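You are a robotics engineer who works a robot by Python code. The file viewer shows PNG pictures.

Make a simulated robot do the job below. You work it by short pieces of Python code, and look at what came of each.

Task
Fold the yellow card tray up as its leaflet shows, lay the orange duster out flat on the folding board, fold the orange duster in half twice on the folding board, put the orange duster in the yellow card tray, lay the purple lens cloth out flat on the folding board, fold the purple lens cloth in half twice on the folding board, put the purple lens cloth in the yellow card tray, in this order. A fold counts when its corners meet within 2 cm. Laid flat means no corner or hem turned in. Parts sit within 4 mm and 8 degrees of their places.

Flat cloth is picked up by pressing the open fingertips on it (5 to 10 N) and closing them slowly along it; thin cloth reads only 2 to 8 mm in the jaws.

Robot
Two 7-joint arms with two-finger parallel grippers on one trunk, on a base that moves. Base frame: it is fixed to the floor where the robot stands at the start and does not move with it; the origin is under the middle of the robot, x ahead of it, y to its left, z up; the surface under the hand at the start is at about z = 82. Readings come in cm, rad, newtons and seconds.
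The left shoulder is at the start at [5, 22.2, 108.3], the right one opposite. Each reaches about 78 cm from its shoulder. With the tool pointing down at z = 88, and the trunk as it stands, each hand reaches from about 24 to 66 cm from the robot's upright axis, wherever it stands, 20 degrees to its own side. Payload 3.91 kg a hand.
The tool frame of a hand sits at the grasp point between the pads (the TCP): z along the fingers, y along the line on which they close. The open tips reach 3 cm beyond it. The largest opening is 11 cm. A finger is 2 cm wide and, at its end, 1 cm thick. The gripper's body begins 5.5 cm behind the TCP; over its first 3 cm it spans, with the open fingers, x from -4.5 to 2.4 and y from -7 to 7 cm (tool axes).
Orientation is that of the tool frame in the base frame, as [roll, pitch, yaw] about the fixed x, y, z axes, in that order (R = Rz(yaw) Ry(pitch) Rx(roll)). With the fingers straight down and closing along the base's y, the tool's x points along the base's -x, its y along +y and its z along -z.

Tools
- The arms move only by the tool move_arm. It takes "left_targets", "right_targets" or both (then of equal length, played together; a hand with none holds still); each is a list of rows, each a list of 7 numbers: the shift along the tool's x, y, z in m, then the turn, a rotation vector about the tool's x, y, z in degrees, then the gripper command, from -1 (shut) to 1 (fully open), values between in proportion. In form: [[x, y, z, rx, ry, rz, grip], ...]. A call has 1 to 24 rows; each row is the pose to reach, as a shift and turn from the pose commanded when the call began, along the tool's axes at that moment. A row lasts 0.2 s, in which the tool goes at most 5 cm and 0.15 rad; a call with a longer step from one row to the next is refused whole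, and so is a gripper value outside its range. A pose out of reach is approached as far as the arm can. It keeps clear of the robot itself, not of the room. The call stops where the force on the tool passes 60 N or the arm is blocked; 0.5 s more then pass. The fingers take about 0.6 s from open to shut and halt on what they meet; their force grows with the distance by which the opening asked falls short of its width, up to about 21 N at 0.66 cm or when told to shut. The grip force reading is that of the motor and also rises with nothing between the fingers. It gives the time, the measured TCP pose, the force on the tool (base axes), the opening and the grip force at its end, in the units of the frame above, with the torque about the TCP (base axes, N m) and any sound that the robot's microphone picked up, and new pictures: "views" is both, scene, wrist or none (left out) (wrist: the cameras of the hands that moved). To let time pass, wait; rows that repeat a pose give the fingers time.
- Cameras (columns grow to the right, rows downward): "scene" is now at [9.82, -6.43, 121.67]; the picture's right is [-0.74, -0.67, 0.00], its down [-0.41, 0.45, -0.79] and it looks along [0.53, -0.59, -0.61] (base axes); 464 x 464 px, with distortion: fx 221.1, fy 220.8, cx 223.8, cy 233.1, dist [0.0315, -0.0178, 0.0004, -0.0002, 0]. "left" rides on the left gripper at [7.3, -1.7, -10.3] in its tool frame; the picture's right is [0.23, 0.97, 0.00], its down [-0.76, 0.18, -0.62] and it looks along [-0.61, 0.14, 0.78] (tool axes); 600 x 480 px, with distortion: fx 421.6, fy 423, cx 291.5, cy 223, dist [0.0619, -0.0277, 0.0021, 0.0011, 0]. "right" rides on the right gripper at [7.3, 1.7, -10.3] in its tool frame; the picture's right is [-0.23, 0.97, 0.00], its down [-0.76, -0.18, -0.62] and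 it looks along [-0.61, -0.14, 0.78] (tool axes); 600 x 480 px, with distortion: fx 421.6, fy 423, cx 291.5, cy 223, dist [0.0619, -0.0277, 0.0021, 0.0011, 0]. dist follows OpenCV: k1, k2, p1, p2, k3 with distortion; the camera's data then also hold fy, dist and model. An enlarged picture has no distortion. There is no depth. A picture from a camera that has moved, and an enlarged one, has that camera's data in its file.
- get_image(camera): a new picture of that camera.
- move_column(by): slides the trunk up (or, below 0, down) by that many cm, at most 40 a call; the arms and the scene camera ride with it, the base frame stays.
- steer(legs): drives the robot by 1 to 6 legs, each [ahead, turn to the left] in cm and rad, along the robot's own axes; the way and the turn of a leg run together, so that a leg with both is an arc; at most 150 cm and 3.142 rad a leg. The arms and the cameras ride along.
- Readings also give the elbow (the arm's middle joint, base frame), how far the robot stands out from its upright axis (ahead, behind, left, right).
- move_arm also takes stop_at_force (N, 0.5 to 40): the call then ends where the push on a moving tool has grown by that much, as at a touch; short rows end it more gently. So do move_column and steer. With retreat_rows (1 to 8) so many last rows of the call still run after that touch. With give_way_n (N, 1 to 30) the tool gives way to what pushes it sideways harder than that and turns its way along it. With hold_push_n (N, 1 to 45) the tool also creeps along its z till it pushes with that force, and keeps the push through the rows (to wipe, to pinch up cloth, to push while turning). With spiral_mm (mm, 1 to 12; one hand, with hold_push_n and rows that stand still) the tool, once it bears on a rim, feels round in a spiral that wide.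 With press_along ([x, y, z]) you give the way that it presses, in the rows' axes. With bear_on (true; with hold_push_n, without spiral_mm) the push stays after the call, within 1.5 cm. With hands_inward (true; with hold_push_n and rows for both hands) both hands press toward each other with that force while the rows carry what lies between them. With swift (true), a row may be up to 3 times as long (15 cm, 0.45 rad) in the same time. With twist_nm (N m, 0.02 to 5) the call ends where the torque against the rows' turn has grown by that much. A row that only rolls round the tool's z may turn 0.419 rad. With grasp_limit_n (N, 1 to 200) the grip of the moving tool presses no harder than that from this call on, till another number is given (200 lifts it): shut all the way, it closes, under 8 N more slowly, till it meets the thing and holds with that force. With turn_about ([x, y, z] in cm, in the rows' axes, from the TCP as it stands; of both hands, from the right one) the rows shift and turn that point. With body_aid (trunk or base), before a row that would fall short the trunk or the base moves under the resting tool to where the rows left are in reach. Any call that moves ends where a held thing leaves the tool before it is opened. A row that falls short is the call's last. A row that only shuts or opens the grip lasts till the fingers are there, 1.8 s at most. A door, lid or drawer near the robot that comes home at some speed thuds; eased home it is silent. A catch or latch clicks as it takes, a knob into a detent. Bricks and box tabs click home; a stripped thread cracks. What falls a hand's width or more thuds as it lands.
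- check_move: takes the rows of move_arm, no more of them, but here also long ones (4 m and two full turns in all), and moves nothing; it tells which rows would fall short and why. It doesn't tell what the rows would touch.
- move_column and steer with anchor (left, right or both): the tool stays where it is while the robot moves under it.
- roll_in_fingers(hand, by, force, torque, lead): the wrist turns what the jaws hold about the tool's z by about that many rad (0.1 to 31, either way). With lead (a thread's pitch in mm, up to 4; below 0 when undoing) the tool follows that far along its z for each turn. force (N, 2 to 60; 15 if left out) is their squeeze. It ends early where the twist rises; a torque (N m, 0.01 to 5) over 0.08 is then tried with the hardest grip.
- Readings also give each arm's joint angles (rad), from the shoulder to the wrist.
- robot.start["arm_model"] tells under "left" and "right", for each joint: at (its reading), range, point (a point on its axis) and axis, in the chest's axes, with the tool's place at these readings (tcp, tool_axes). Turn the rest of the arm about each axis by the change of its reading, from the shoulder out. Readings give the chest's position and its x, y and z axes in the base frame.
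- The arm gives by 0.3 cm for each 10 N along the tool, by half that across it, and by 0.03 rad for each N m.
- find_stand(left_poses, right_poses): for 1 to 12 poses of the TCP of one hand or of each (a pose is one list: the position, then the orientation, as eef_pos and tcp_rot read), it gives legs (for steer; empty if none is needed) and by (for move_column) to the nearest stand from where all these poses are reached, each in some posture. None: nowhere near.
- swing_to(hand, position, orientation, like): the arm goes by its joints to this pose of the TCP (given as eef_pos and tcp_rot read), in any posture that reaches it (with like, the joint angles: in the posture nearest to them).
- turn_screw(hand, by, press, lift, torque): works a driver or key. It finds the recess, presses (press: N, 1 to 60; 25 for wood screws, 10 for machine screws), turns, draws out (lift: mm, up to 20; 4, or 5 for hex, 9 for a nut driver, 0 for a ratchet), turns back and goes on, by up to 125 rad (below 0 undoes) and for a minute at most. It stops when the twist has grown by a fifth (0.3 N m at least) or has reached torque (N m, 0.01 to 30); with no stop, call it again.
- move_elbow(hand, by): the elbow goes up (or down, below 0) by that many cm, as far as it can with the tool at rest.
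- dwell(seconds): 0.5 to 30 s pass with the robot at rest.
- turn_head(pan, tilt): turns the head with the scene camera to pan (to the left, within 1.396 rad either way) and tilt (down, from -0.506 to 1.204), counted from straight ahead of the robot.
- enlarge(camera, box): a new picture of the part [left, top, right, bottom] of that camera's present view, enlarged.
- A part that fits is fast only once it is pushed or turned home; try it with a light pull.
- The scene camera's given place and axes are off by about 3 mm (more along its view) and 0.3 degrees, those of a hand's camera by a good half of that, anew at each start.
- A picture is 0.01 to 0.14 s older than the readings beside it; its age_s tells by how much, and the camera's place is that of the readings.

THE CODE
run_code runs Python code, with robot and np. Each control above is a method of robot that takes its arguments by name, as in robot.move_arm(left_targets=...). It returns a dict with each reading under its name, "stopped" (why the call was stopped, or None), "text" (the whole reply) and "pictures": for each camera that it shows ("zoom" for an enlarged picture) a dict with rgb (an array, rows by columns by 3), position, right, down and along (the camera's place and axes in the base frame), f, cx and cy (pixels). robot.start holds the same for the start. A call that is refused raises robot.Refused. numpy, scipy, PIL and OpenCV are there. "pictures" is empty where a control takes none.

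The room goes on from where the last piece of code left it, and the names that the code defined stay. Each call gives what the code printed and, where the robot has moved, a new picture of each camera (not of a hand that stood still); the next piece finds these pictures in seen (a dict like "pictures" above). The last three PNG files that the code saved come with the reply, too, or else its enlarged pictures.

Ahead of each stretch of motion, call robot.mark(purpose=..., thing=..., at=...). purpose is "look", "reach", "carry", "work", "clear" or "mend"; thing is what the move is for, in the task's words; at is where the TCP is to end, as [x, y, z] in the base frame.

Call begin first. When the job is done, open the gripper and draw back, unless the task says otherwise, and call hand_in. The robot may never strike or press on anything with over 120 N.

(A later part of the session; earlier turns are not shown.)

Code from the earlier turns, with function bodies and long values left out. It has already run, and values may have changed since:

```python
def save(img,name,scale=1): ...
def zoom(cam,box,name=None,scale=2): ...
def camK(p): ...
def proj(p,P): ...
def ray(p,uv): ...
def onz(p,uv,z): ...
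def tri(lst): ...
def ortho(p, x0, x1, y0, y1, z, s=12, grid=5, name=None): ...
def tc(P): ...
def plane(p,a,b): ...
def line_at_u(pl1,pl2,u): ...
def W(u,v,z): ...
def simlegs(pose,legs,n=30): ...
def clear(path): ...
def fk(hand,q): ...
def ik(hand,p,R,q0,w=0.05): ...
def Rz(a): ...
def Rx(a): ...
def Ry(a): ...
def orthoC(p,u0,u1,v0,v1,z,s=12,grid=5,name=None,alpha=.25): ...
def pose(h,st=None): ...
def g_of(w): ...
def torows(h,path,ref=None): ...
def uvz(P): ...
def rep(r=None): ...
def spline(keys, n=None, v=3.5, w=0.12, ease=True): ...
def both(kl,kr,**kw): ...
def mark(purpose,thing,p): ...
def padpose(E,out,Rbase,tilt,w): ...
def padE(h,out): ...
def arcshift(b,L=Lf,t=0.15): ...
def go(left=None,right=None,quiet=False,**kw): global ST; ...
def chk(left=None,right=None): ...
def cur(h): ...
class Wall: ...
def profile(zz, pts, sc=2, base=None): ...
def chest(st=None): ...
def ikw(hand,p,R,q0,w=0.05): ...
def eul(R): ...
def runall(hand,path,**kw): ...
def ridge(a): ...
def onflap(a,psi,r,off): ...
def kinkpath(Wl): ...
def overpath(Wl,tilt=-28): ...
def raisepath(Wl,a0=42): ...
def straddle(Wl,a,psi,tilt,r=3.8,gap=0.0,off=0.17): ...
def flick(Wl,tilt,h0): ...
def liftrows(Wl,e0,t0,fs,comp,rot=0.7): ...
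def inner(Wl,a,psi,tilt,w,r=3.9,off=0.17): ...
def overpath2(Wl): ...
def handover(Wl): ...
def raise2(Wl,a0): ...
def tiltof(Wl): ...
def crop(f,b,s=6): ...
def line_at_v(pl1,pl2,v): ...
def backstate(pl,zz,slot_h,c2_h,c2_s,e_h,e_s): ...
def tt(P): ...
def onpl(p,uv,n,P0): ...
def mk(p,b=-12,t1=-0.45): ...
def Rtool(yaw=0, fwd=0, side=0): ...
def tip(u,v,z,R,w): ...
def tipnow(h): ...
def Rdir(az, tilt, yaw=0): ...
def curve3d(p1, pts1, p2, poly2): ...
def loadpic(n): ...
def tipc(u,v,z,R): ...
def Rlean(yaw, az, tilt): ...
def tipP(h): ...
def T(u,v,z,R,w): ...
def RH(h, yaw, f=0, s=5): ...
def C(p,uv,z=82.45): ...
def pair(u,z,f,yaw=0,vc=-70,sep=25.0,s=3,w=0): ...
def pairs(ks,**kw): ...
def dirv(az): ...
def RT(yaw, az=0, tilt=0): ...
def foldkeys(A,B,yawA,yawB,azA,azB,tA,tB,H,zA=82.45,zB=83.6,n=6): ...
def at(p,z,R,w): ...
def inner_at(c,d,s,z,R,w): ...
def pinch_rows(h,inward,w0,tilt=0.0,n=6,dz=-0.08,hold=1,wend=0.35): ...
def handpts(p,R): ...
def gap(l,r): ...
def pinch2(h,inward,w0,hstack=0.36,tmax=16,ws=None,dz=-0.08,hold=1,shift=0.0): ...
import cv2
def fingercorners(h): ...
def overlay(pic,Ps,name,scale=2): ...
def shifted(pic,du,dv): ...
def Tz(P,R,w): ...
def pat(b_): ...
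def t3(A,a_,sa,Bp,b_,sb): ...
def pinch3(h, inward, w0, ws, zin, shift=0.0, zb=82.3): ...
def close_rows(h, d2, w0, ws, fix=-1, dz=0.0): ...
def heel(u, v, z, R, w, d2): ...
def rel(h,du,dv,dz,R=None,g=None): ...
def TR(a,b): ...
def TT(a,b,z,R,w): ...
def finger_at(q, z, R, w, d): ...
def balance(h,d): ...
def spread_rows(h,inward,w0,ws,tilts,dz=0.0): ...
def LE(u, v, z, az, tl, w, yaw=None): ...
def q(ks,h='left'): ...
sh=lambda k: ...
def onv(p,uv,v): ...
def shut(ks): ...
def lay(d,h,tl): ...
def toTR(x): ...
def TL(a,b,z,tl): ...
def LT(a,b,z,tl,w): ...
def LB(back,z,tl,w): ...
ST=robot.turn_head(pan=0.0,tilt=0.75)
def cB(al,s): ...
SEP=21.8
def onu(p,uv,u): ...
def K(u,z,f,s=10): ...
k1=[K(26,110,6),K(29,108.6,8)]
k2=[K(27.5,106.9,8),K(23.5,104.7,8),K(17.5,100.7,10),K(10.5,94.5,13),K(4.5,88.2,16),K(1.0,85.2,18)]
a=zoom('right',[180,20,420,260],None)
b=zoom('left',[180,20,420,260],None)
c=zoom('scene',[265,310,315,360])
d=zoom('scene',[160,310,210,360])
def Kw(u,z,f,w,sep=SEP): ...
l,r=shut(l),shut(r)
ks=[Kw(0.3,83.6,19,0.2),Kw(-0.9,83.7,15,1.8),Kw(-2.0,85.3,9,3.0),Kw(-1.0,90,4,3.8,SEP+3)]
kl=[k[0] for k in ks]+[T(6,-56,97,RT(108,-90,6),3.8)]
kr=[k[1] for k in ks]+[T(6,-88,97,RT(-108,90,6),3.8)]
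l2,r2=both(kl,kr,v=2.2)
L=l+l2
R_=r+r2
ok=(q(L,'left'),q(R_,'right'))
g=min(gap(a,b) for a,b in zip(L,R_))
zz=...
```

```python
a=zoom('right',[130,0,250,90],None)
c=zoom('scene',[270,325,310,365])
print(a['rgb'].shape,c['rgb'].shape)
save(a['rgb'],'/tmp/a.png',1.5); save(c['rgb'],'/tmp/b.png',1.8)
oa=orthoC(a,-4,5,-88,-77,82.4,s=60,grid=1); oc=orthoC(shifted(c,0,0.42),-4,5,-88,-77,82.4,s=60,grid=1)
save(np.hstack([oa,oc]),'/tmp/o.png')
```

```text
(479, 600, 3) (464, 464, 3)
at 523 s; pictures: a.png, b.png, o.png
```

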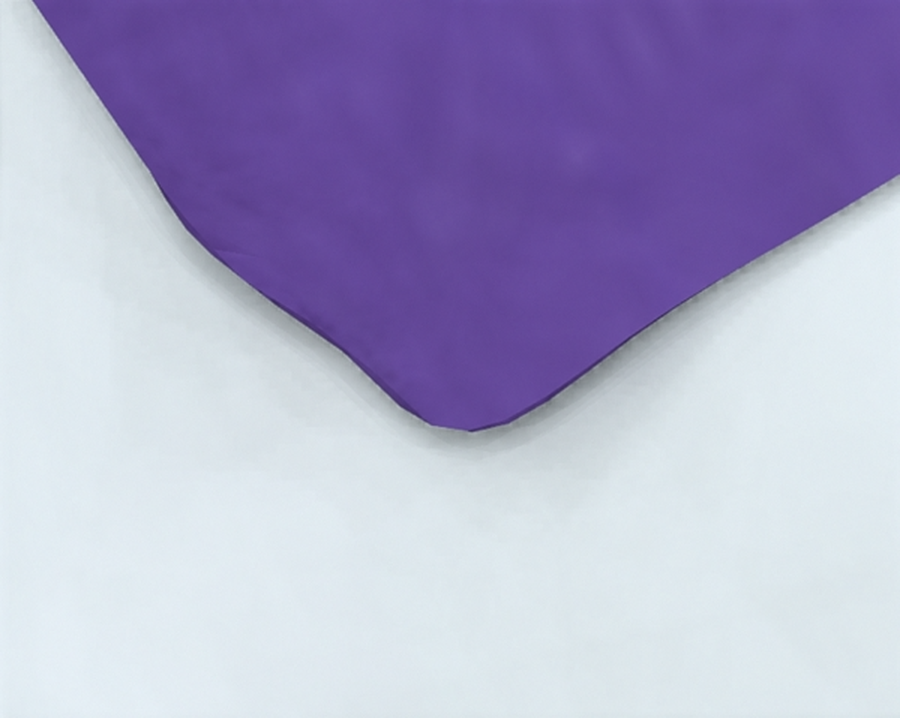

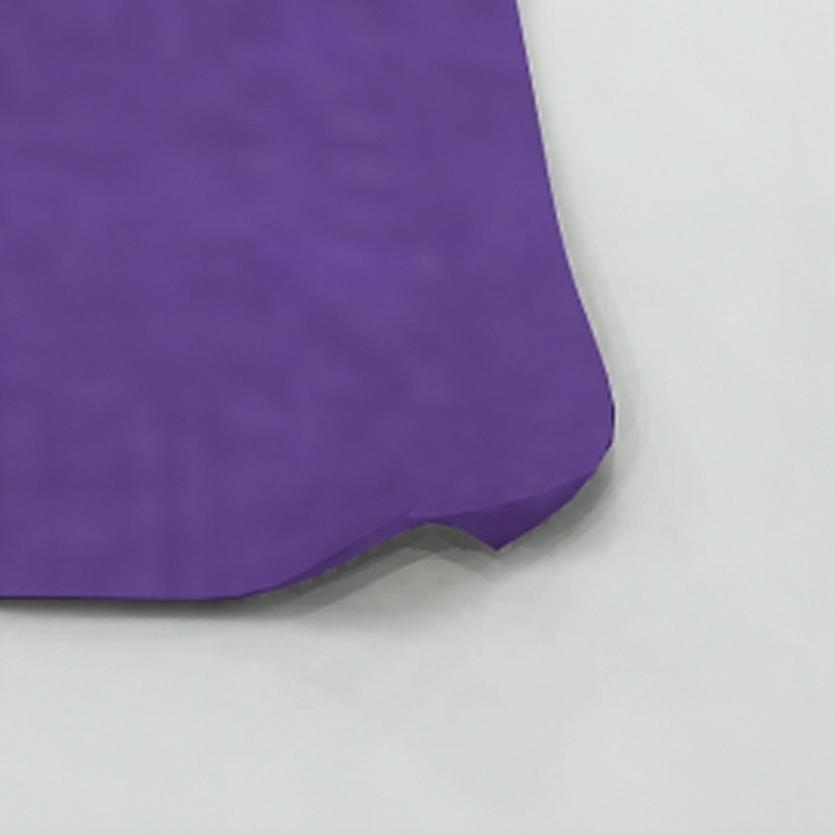

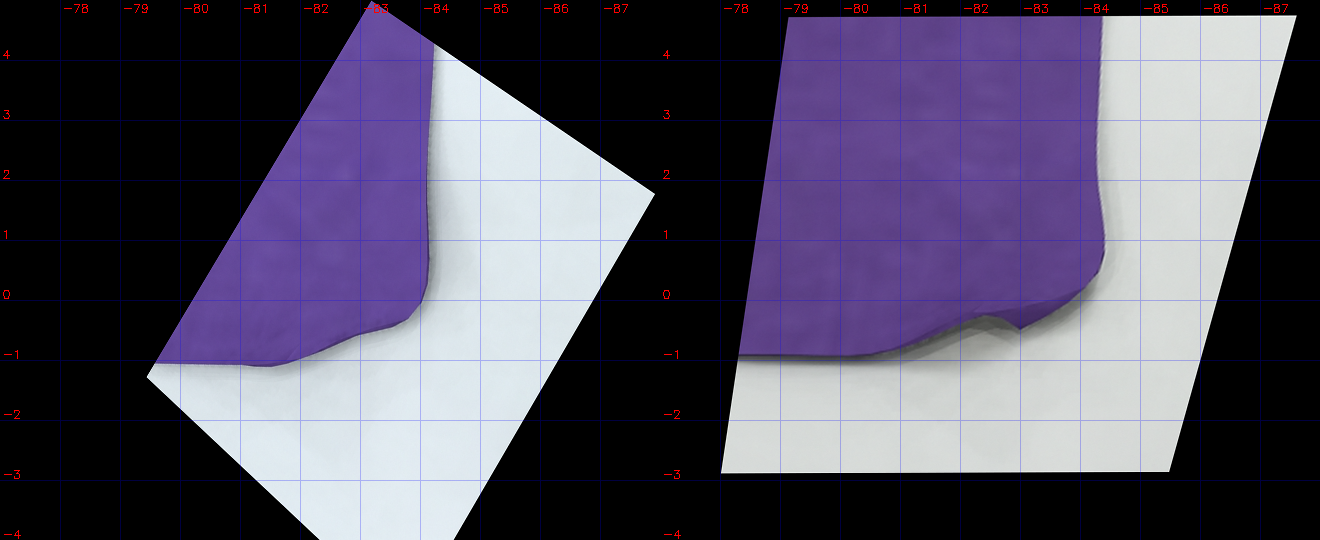

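```python
hg=np.array([0.0,-83.1]); d=dirv(45)[:2] if len(dirv(45))>2 else dirv(45)
R=RT(-125)
ks=[cur('right'),at(hg-1.6*d+np.array([1.0,-1.5]),89,RT(-121),0.8),at(hg-0.7*d,84.6,R,0.0)]
r=spline(ks,v=2.5)
r2=[at(hg+s*d,z,R,0.0) for s,z in [(-0.45,84.15),(-0.15,83.8),(0.15,83.5),(0.4,83.2),(0.6,82.9),(0.7,82.7)]]
ok=q(r+r2,'right'); g=min(gap(cur('left'),b) for b in r+r2); print(len(r),ok,g)
if ok=='OK' and g>3:
    mark('mend','curled corner of the purple lens cloth',r2[-1][0])
    go(None,r+r2)
    c=zoom('scene',[270,325,310,365]); a=zoom('right',[190,20,410,240])
    save(np.hstack([cv2.resize(c['rgb'],(700,700)),cv2.resize(a['rgb'],(700,700))]),'/tmp/a.png')
```

```text
9 OK 11.807433255151706
t 526.4 stopped None
  left uvz [  6.27 -55.64  99.58] rot [ -3.9   6.  107.5] F [-0.4 -0.4  1.4] T [-0.    0.01 -0.01] open 3.82 gf 0.1
  right uvz [  0.45 -82.47  85.52] rot [  -0.6   -0.  -125. ] F [-0.7  0.   1.3] T [0.   0.04 0.02] open 0.0 gf 16.9
   ["right joints allow a turn about the tool's z of: [2.793, -3.665]"]
at 526 s; pictures: scene, right, a.png
```

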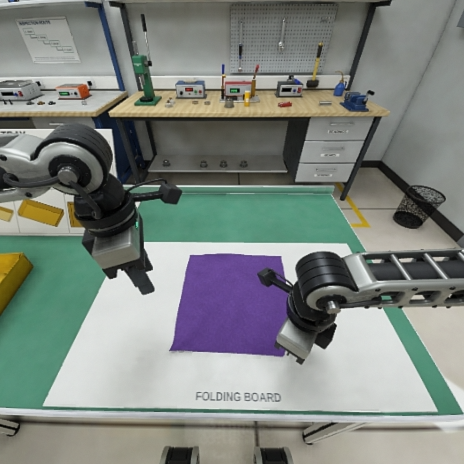

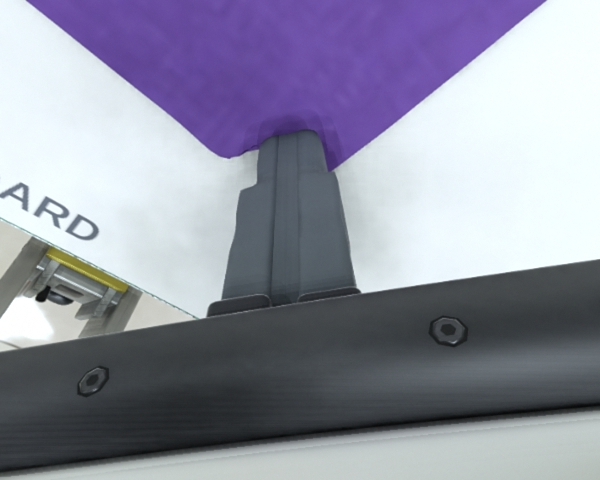

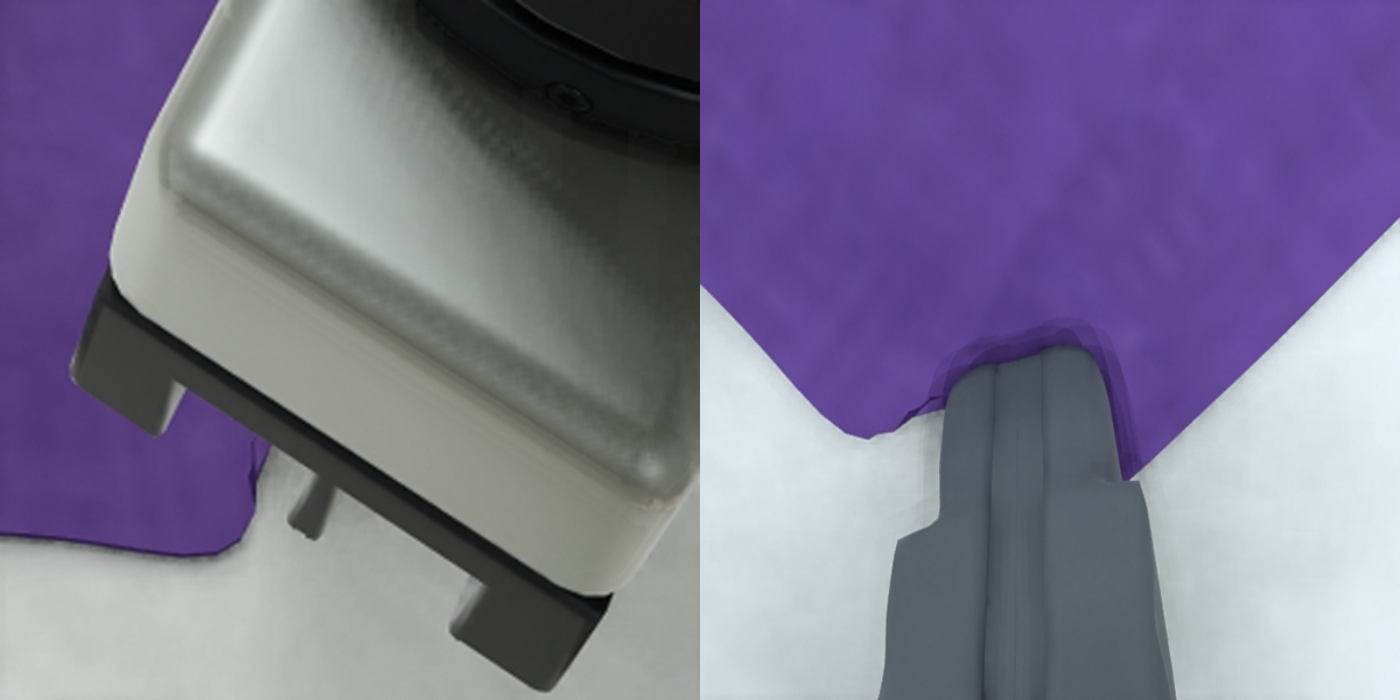

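```python
ks=[cur('right'),at(hg+0.6*d,84.6,R,0.0),at(hg+np.array([0.0,-2.0]),87,R,0.0),at(hg+np.array([-0.5,-6.0]),89,R,0.0)]
r=spline(ks,v=2.5)
ok=q(r,'right'); print(len(r),ok)
if ok=='OK':
    mark('clear','purple lens cloth',r[-1][0])
    go(None,r)
    c=zoom('scene',[265,325,305,365]); pr=ST['pictures']['right'] if 'right' in ST['pictures'] else robot.get_image(camera='right')['pictures']['right']
    uv=proj(pr,W(0,-82.5,82.6))[0]; print(uv)
    x,y=int(uv[0]),int(uv[1]); y=max(y,80)
    a=zoom('right',[x-100,y-80,x+100,y+80])
    save(np.hstack([cv2.resize(c['rgb'],(700,700)),cv2.resize(a['rgb'],(875,700))]),'/tmp/a.png')
    oa=orthoC(a,-4,5,-88,-77,82.4,s=60,grid=1); oc=orthoC(shifted(c,0,0.42),-4,5,-88,-77,82.4,s=60,grid=1)
    save(np.hstack([oa,oc]),'/tmp/o.png')
```

```text
6 OK
t 528.0 stopped None
  left uvz [  6.27 -55.64  99.58] rot [ -3.9   6.  107.5] F [0.1 0.2 0. ] T [-0.02 -0.   -0.02] open 3.82 gf 0.1
  right uvz [ -0.52 -89.    91.8 ] rot [-4.000e-01  1.000e-01 -1.251e+02] F [ 0.1  0.2 -0.2] T [-0.01 -0.02 -0.02] open 0.0 gf 17.1
   ["right joints allow a turn about the tool's z of: [2.618, -3.491]"]
[180.45426549 -33.25069576]
at 528 s; pictures: scene, right, a.png, o.png
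```

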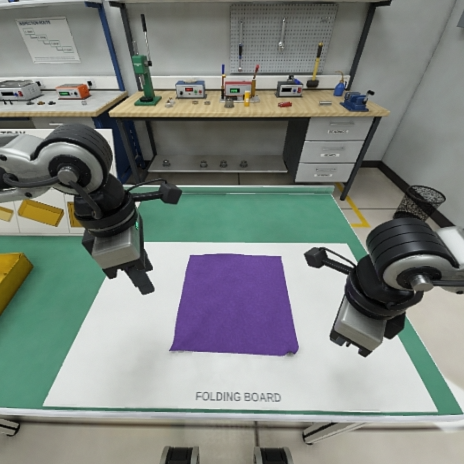

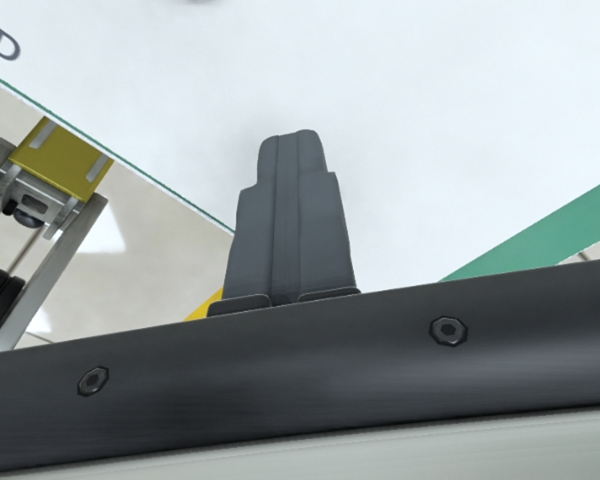

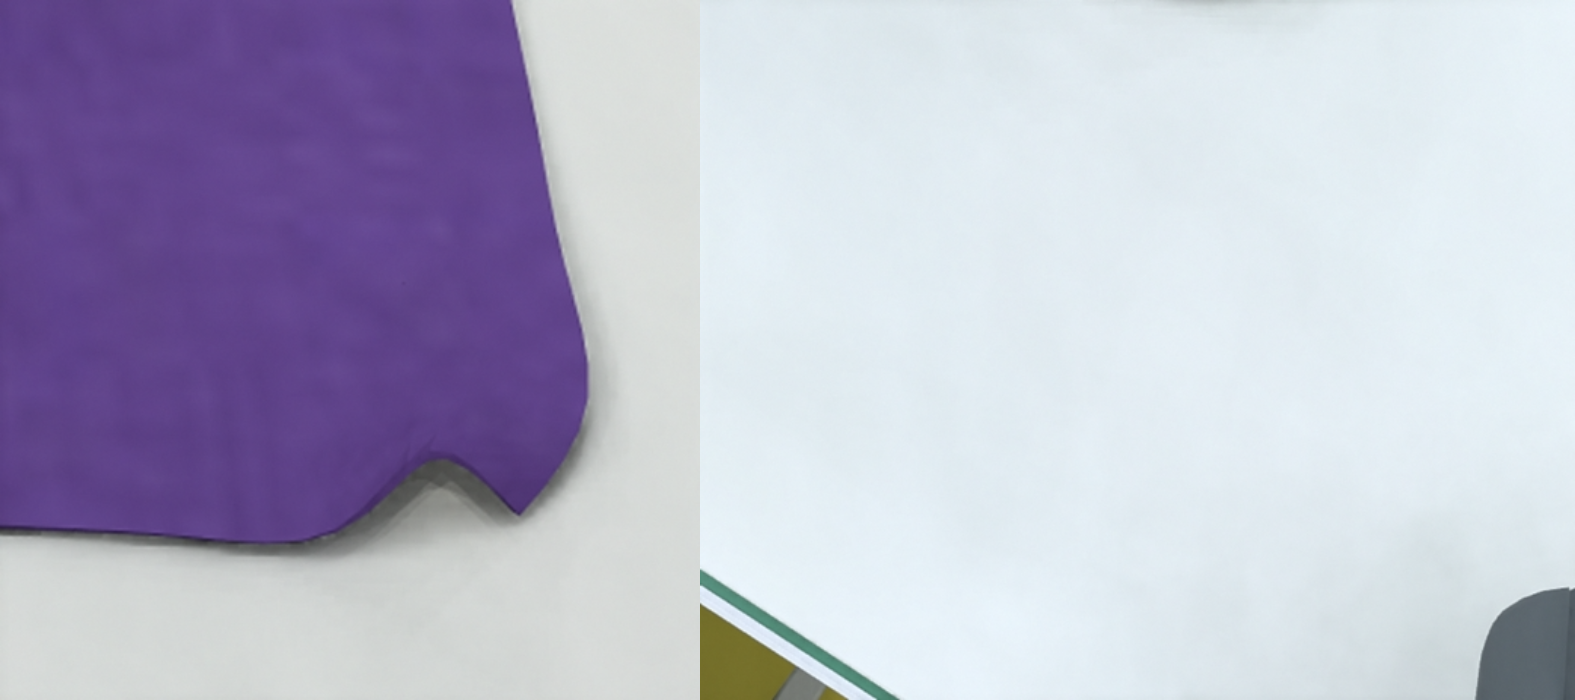

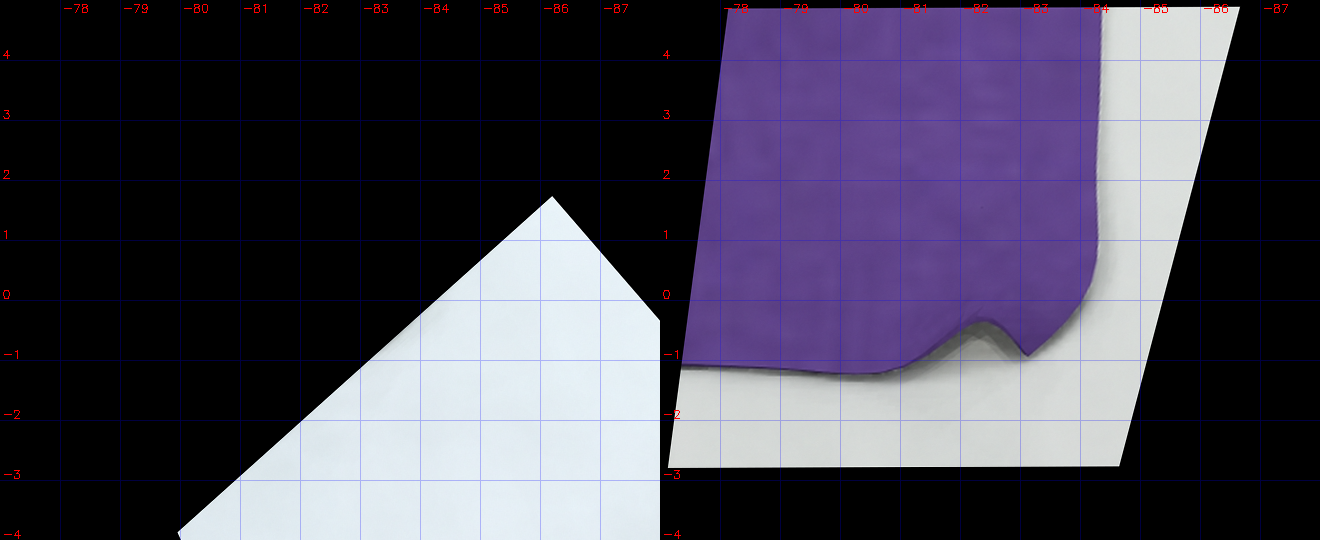

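```python
R=RT(-180); w0=3.2; pc=np.array([-0.5,-81.15])
ks=[cur('right'),at(pc+np.array([0,-2.5]),88,RT(-165),w0),at(pc,84.8,R,w0),at(pc,82.75,R,w0)]
r=spline(ks,v=2.5,w=0.135)
ok=q(r,'right'); g=min(gap(cur('left'),b) for b in r); print(len(r),ok,g)
if ok=='OK' and g>3:
    mark('mend','curled corner of the purple lens cloth',r[-1][0])
    go(None,r)
    go(None,[cur('right')]*3,hold_push_n=6)
    print(balance('right',dirv(90)),tipnow('right'))
    a=zoom('right',[130,20,450,276],'/tmp/a.png',1.5)
```

```text
11 OK 11.502988714366907
t 530.7 stopped None
  left uvz [  6.27 -55.64  99.58] rot [ -3.9   6.  107.5] F [ 0.3 -0.8 -0.1] T [0.01 0.02 0.01] open 3.82 gf 0.1
  right uvz [ -0.53 -81.04  85.61] rot [6.000e-01 1.000e-01 1.798e+02] F [ 0.8  0.3 -0.6] T [-0.    0.01 -0.03] open 3.29 gf 0.0
   ["right joints allow a turn about the tool's z of: [1.745, -4.712]"]
t 531.5 stopped None
  left uvz [  6.25 -55.64  99.6 ] rot [ -4.    6.  107.5] F [ 0.4 -0.7  0.2] T [ 0.01  0.03 -0.03] open 3.82 gf 0.1
  right uvz [ -0.48 -81.1   85.41] rot [  0.4  -0.  179.9] F [ 0.4 -1.3  7.2] T [ 0.01 -0.04 -0.01] open 3.24 gf 0.0
   ["right joints allow a turn about the tool's z of: [1.745, -4.887]"]
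(0.68, -0.37) [ -0.5  -81.09  82.41]
at 532 s; pictures: scene, right, a.png
```

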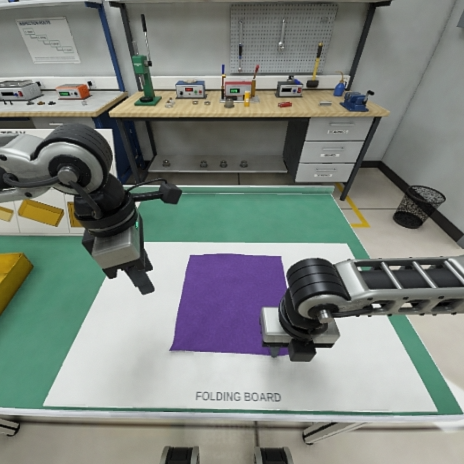

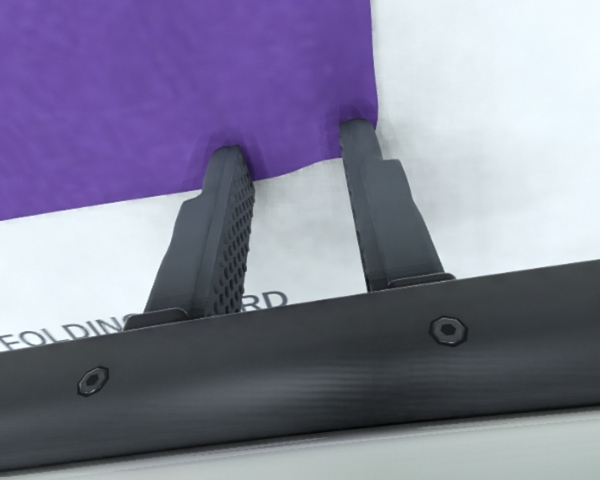

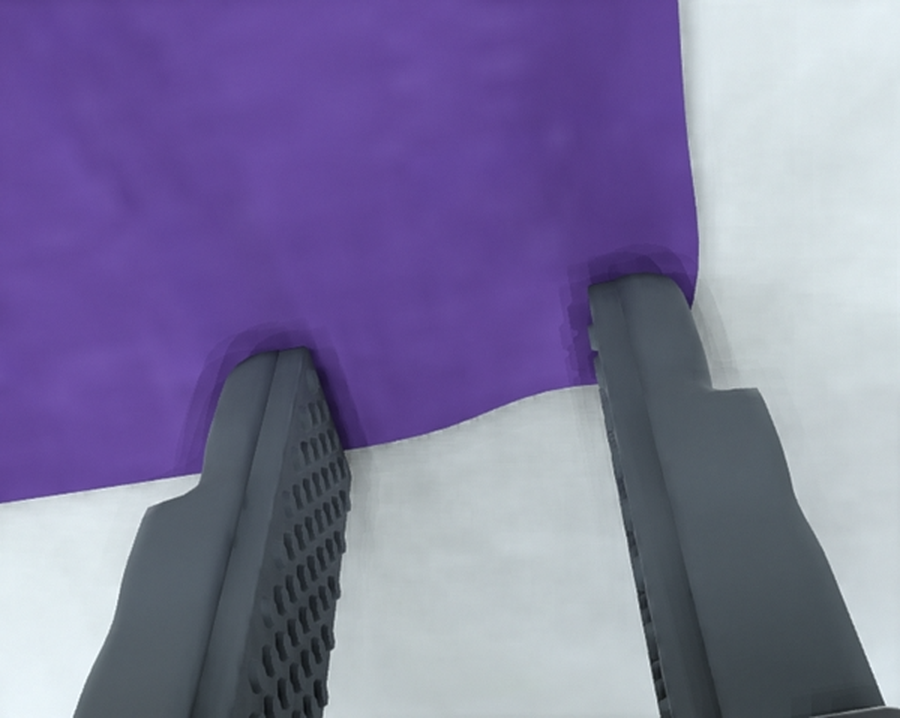

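```python
rows=spread_rows('right',dirv(90),3.24,[3.55,3.85,4.15,4.45,4.45],[0]*5)
go(None,rows,hold_push_n=6)
print(balance('right',dirv(90)))
a=zoom('right',[130,20,450,276],'/tmp/a.png',1.5)
p=tipnow('right')
ks=[cur('right'),T(p[0],p[1],85,RT(-180),4.45),T(4,-86,90,RT(-165),4.0),T(10,-89,94,RT(-150),3.8)]
r=spline(ks,v=3)
ok=q(r,'right'); print(len(r),ok)
if ok=='OK':
    mark('clear','purple lens cloth',r[-1][0])
    go(None,r)
    c=zoom('scene',[265,325,305,365],'/tmp/b.png',1.5)
    zz=zoom('scene',[140,220,350,430],None)
    orthoC(shifted(zz,0,0.42),-6,31,-92,-52,82.4,s=20,name='/tmp/o.png');
```

```text
t 532.9 stopped None
  left uvz [  6.26 -55.63  99.58] rot [ -4.    6.  107.5] F [ 0.8 -0.8  0.4] T [ 0.   -0.01  0.03] open 3.82 gf 0.1
  right uvz [ -0.46 -81.46  85.52] rot [ 0.000e+00 -1.000e-01 -1.799e+02] F [0.  0.3 7.1] T [ 0.09 -0.01 -0.03] open 4.4 gf 0.0
   ["right joints allow a turn about the tool's z of: [1.745, -4.712]"]
(1.2, -0.11)
9 OK
t 535.3 stopped None
  left uvz [  6.28 -55.64  99.58] rot [ -3.9   6.  107.5] F [0.  0.7 0.2] T [-0.04  0.02 -0.02] open 3.82 gf 0.1
  right uvz [ 10.1  -89.18  96.62] rot [-3.000e-01  1.000e-01 -1.502e+02] F [ 0.3 -0.7 -0.2] T [ 0.01 -0.03 -0.04] open 3.76 gf 0.1
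   ["right joints allow a turn about the tool's z of: [2.269, -3.491]"]
at 535 s; pictures: scene, right, a.png, b.png, o.png
```

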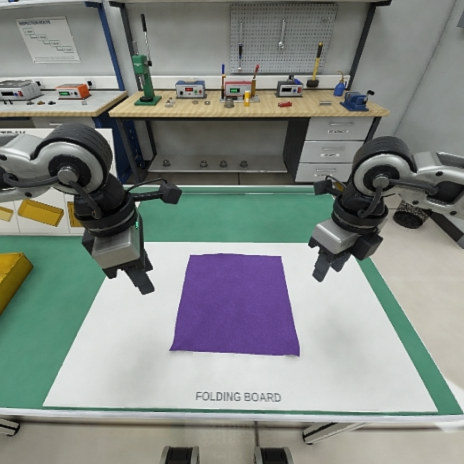

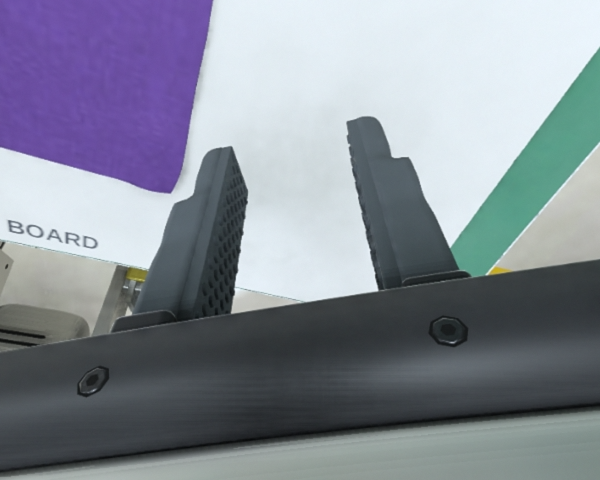

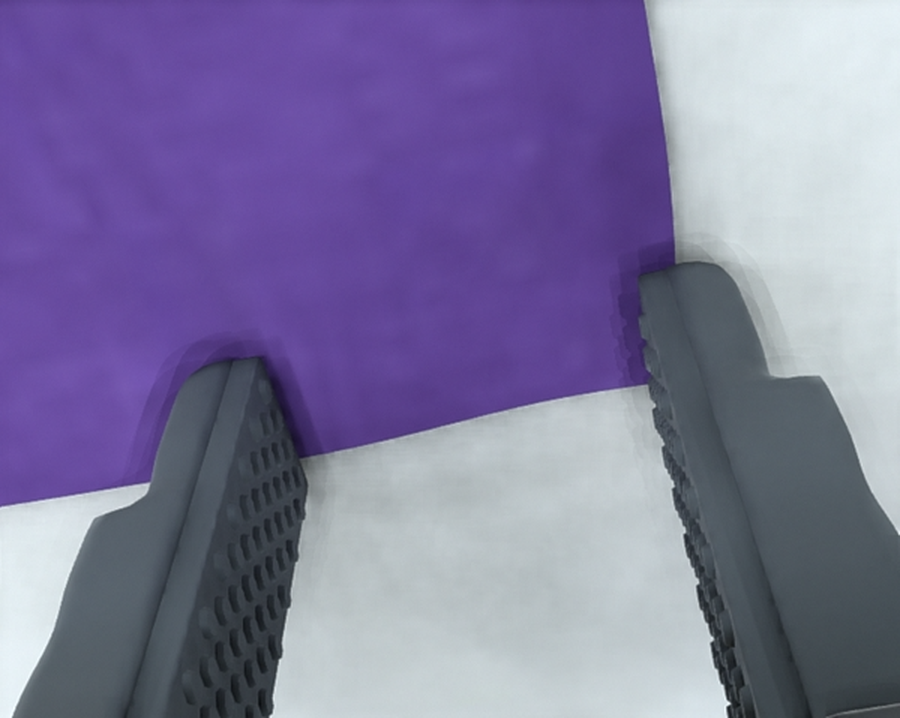

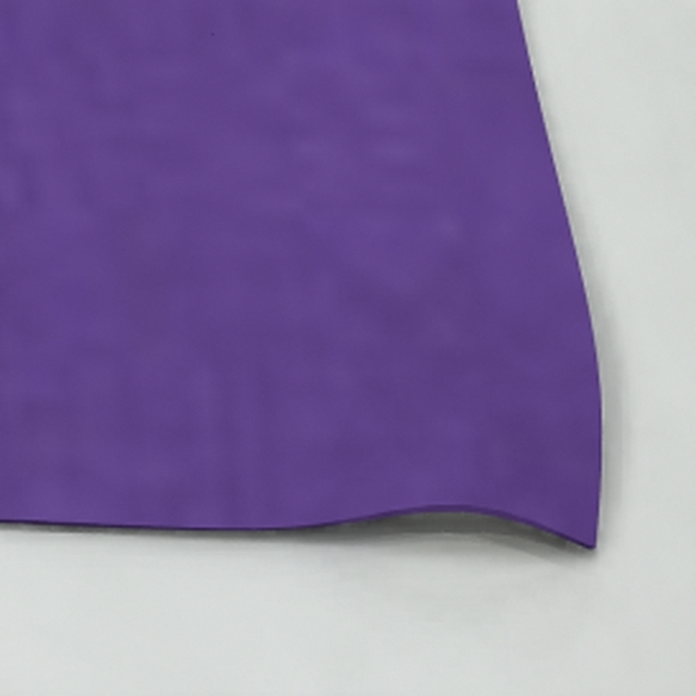

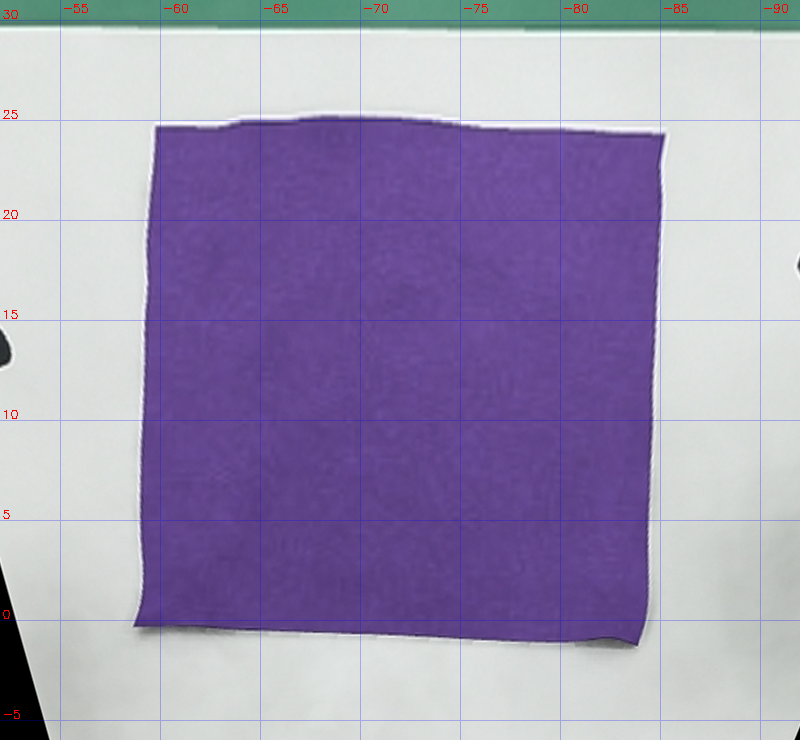

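```python
FL=np.array([24.65,-59.8]); FR=np.array([24.3,-85.2]); NL=np.array([-0.3,-58.8]); NR=np.array([-1.25,-83.9])
dl=dirv(-137); dr=dirv(133)
RL=RT(133,-137,1.8); RR=RT(-137,133,1.8)
kl=[cur('left'),inner_at(FL+np.array([-4,1.5]),dl,2.9,90.5,RT(128),3.8),inner_at(FL,dl,2.9,84.2,RL,3.8)]
kr=[cur('right'),inner_at(FR+np.array([-3.5,-1.5]),dr,2.9,89.5,RT(-140),3.8),inner_at(FR,dr,2.9,84.2,RR,3.8)]
l,r=both(kl,kr,v=3.2)
ok=(q(l,'left'),q(r,'right')); g=min(gap(a,b) for a,b in zip(l,r)); print(len(l),ok,g)
if ok==('OK','OK') and g>3:
    mark('reach','far corners of the purple lens cloth',l[-1][0])
    go(l,r)
    pl=robot.get_image(camera='left')['pictures']['left']; pr=robot.get_image(camera='right')['pictures']['right']
    oa=orthoC(pl,19,28,-66,-57,82.45,s=60,grid=1); ob=orthoC(pr,19,28,-88,-79,82.45,s=60,grid=1)
    save(np.hstack([oa,ob]),'/tmp/o.png')
```

```text
10 ('OK', 'OK') 5.26805812962714
t 537.7 stopped None
  left uvz [ 24.07 -60.57  86.85] rot [  1.6   2.  132.8] F [-0.8  0.1  0. ] T [-0.02  0.01  0.02] open 3.82 gf 0.1
  right uvz [ 23.63 -84.86  86.69] rot [  -1.5    2.  -137.2] F [ 0.2 -0.3 -0.7] T [ 0.    0.   -0.02] open 3.76 gf 0.1
   ["left joints allow a turn about the tool's z of: [2.967, -2.967]", "right joints allow a turn about the tool's z of: [2.967, -2.967]"]
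at 538 s; pictures: scene, right, left, o.png
```

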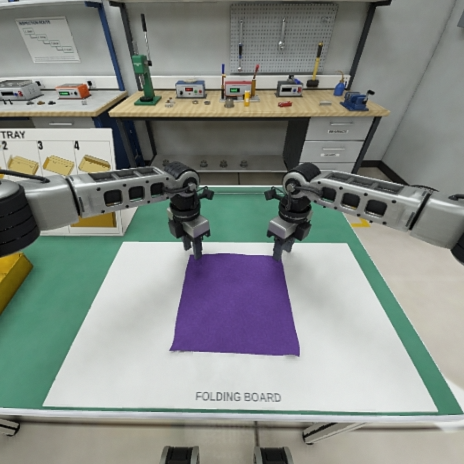

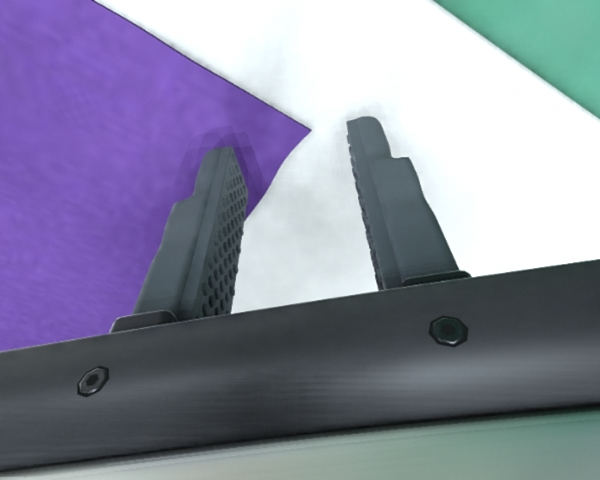

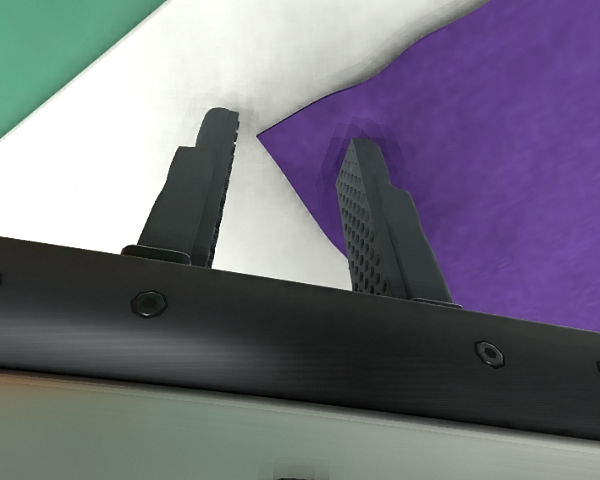

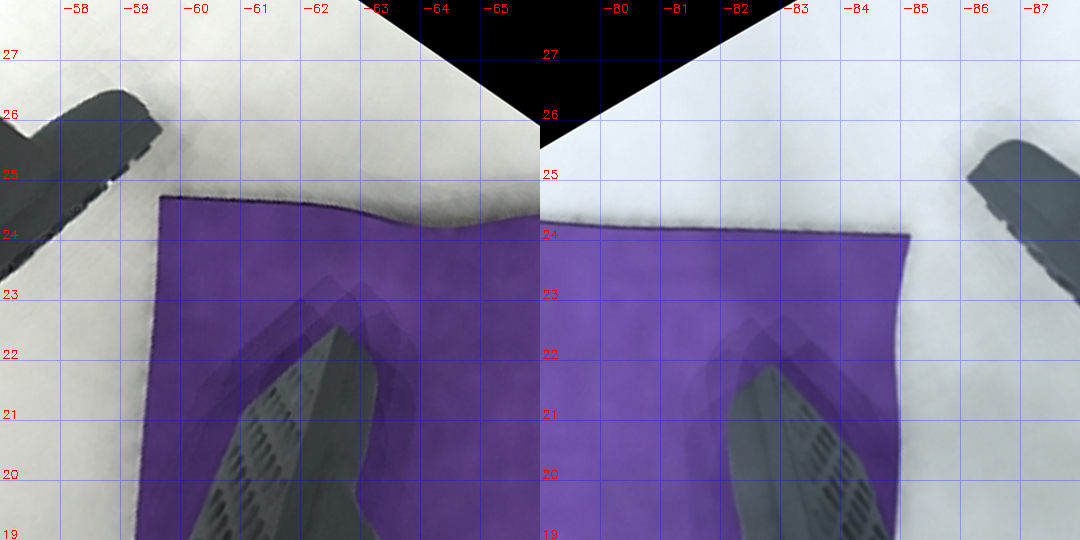

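```python
FL=np.array([24.73,-59.65]); FR=np.array([24.08,-85.15])
l=[inner_at(FL,dl,2.9,z,RL,3.8) for z in (83.4,82.75)]
r=[inner_at(FR,dr,2.9,z,RR,3.8) for z in (83.4,82.75)]
mark('reach','far corners of the purple lens cloth',l[-1][0])
go(l+[l[-1]]*2,r+[r[-1]]*2,hold_push_n=6)
print(balance('left',dl),balance('right',dr),tipnow('left'),tipnow('right'))
pl=robot.get_image(camera='left')['pictures']['left']; pr=robot.get_image(camera='right')['pictures']['right']
save(np.hstack([pl['rgb'],pr['rgb']]),'/tmp/a.png')
```

```text
t 539.0 stopped None
  left uvz [ 24.11 -60.42  85.28] rot [  1.3   2.  132.8] F [-1.2  2.6  9.8] T [-0.01  0.06  0.  ] open 3.75 gf 0.1
  right uvz [ 23.33 -84.84  85.47] rot [  -0.9    2.1 -137.4] F [ 0.3 -1.2  9.4] T [ 0.03  0.07 -0.05] open 3.72 gf 0.1
   ["left joints allow a turn about the tool's z of: [2.967, -2.967]", "right joints allow a turn about the tool's z of: [2.967, -2.967]"]
(0.8, 0.53) (1.02, 0.15) [ 24.02 -60.48  82.28] [ 23.26 -84.78  82.47]
at 539 s; pictures: scene, right, left, a.png
```

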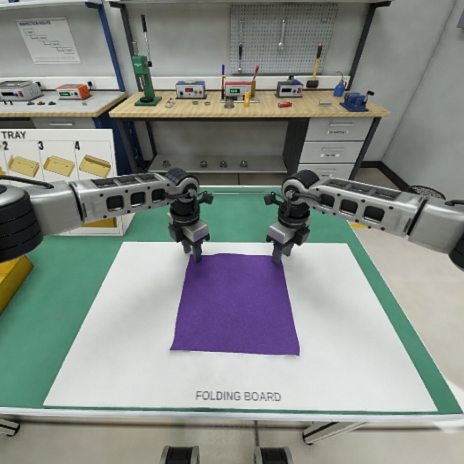

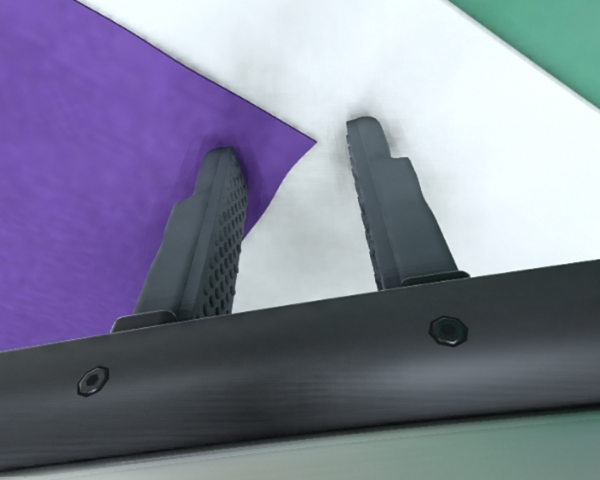

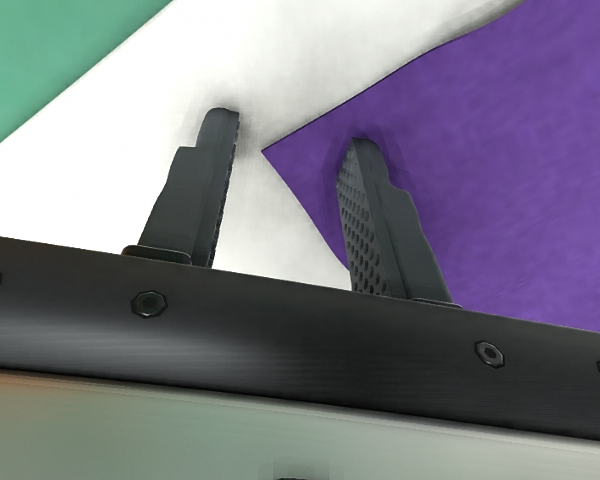

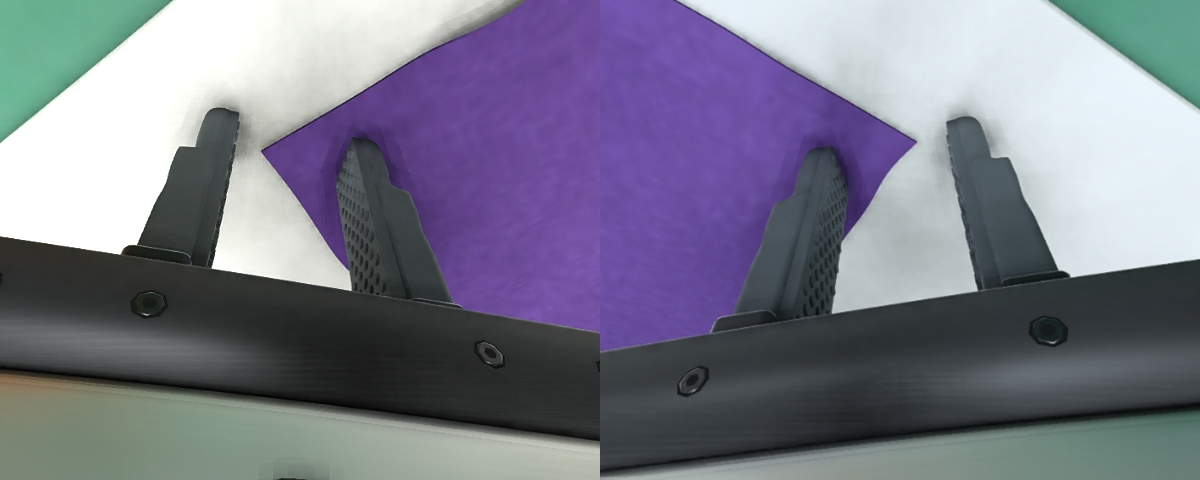

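```python
l=pinch_rows('left',dl,3.75,tilt=1.8,dz=0.04,wend=0.3); r=pinch_rows('right',dr,3.72,tilt=1.8,dz=0.04,wend=0.3)
go(l,r,grasp_limit_n=200)
a=zoom('left',[180,40,420,232]); b=zoom('right',[180,40,420,232])
save(np.hstack([a['rgb'],b['rgb']]),'/tmp/a.png',1.2)
print(tipnow('left'),tipnow('right'))
```

```text
t 540.6 stopped None
  left uvz [ 22.95 -61.55  85.44] rot [  1.4   4.1 132.7] F [1.4 0.8 6.9] T [-0.04  0.   -0.03] open 0.21 gf 14.3
  right uvz [ 22.29 -83.57  85.38] rot [  -1.5    4.4 -137.2] F [ 1.3 -1.6  7.3] T [-0.   -0.04  0.01] open 0.16 gf 18.7
   ["left joints allow a turn about the tool's z of: [2.967, -2.967]", "right joints allow a turn about the tool's z of: [2.967, -2.967]"]
[ 22.83 -61.68  82.45] [ 22.16 -83.42  82.39]
at 541 s; pictures: scene, right, left, a.png
```

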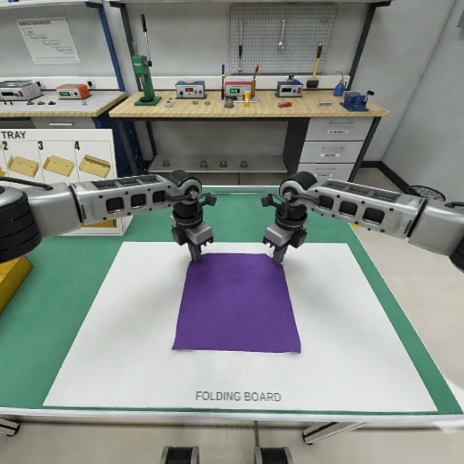

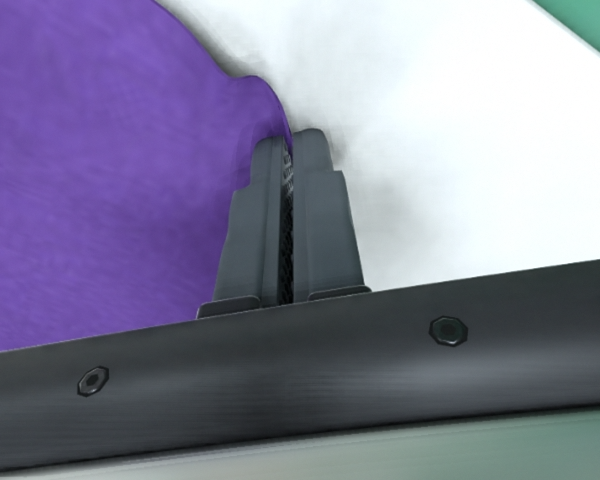

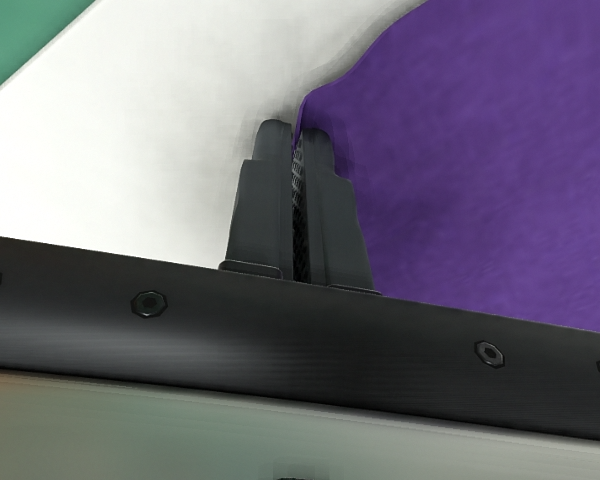

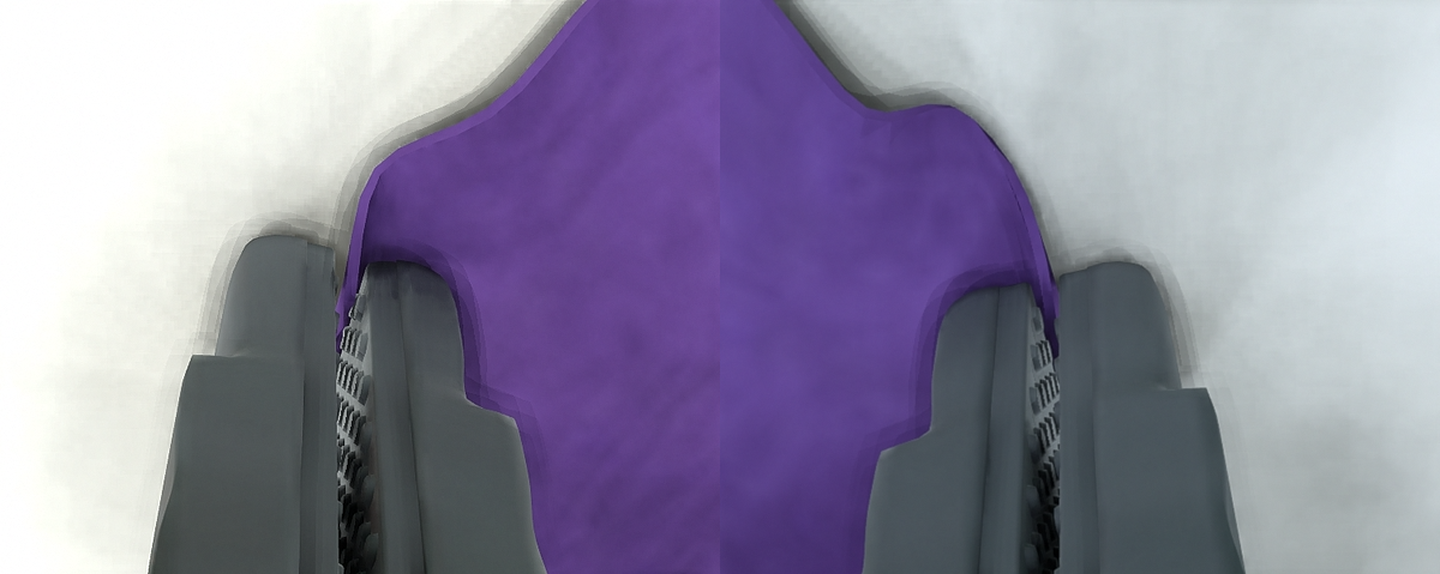

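```python
zz=zoom('scene',[140,220,350,430],None)
orthoC(shifted(zz,0,0.42),-6,31,-92,-52,82.4,s=20,name='/tmp/o.png')
c1=zoom('scene',[155,330,195,370]); c2=zoom('scene',[280,330,320,370])
oa=orthoC(shifted(c1,0,0.42),-3,3,-63,-56,82.45,s=80,grid=1); ob=orthoC(shifted(c2,0,0.42),-3,3,-88,-81,82.45,s=80,grid=1)
save(np.hstack([oa,ob]),'/tmp/a.png')
```

```text
at 541 s; pictures: o.png, a.png
```

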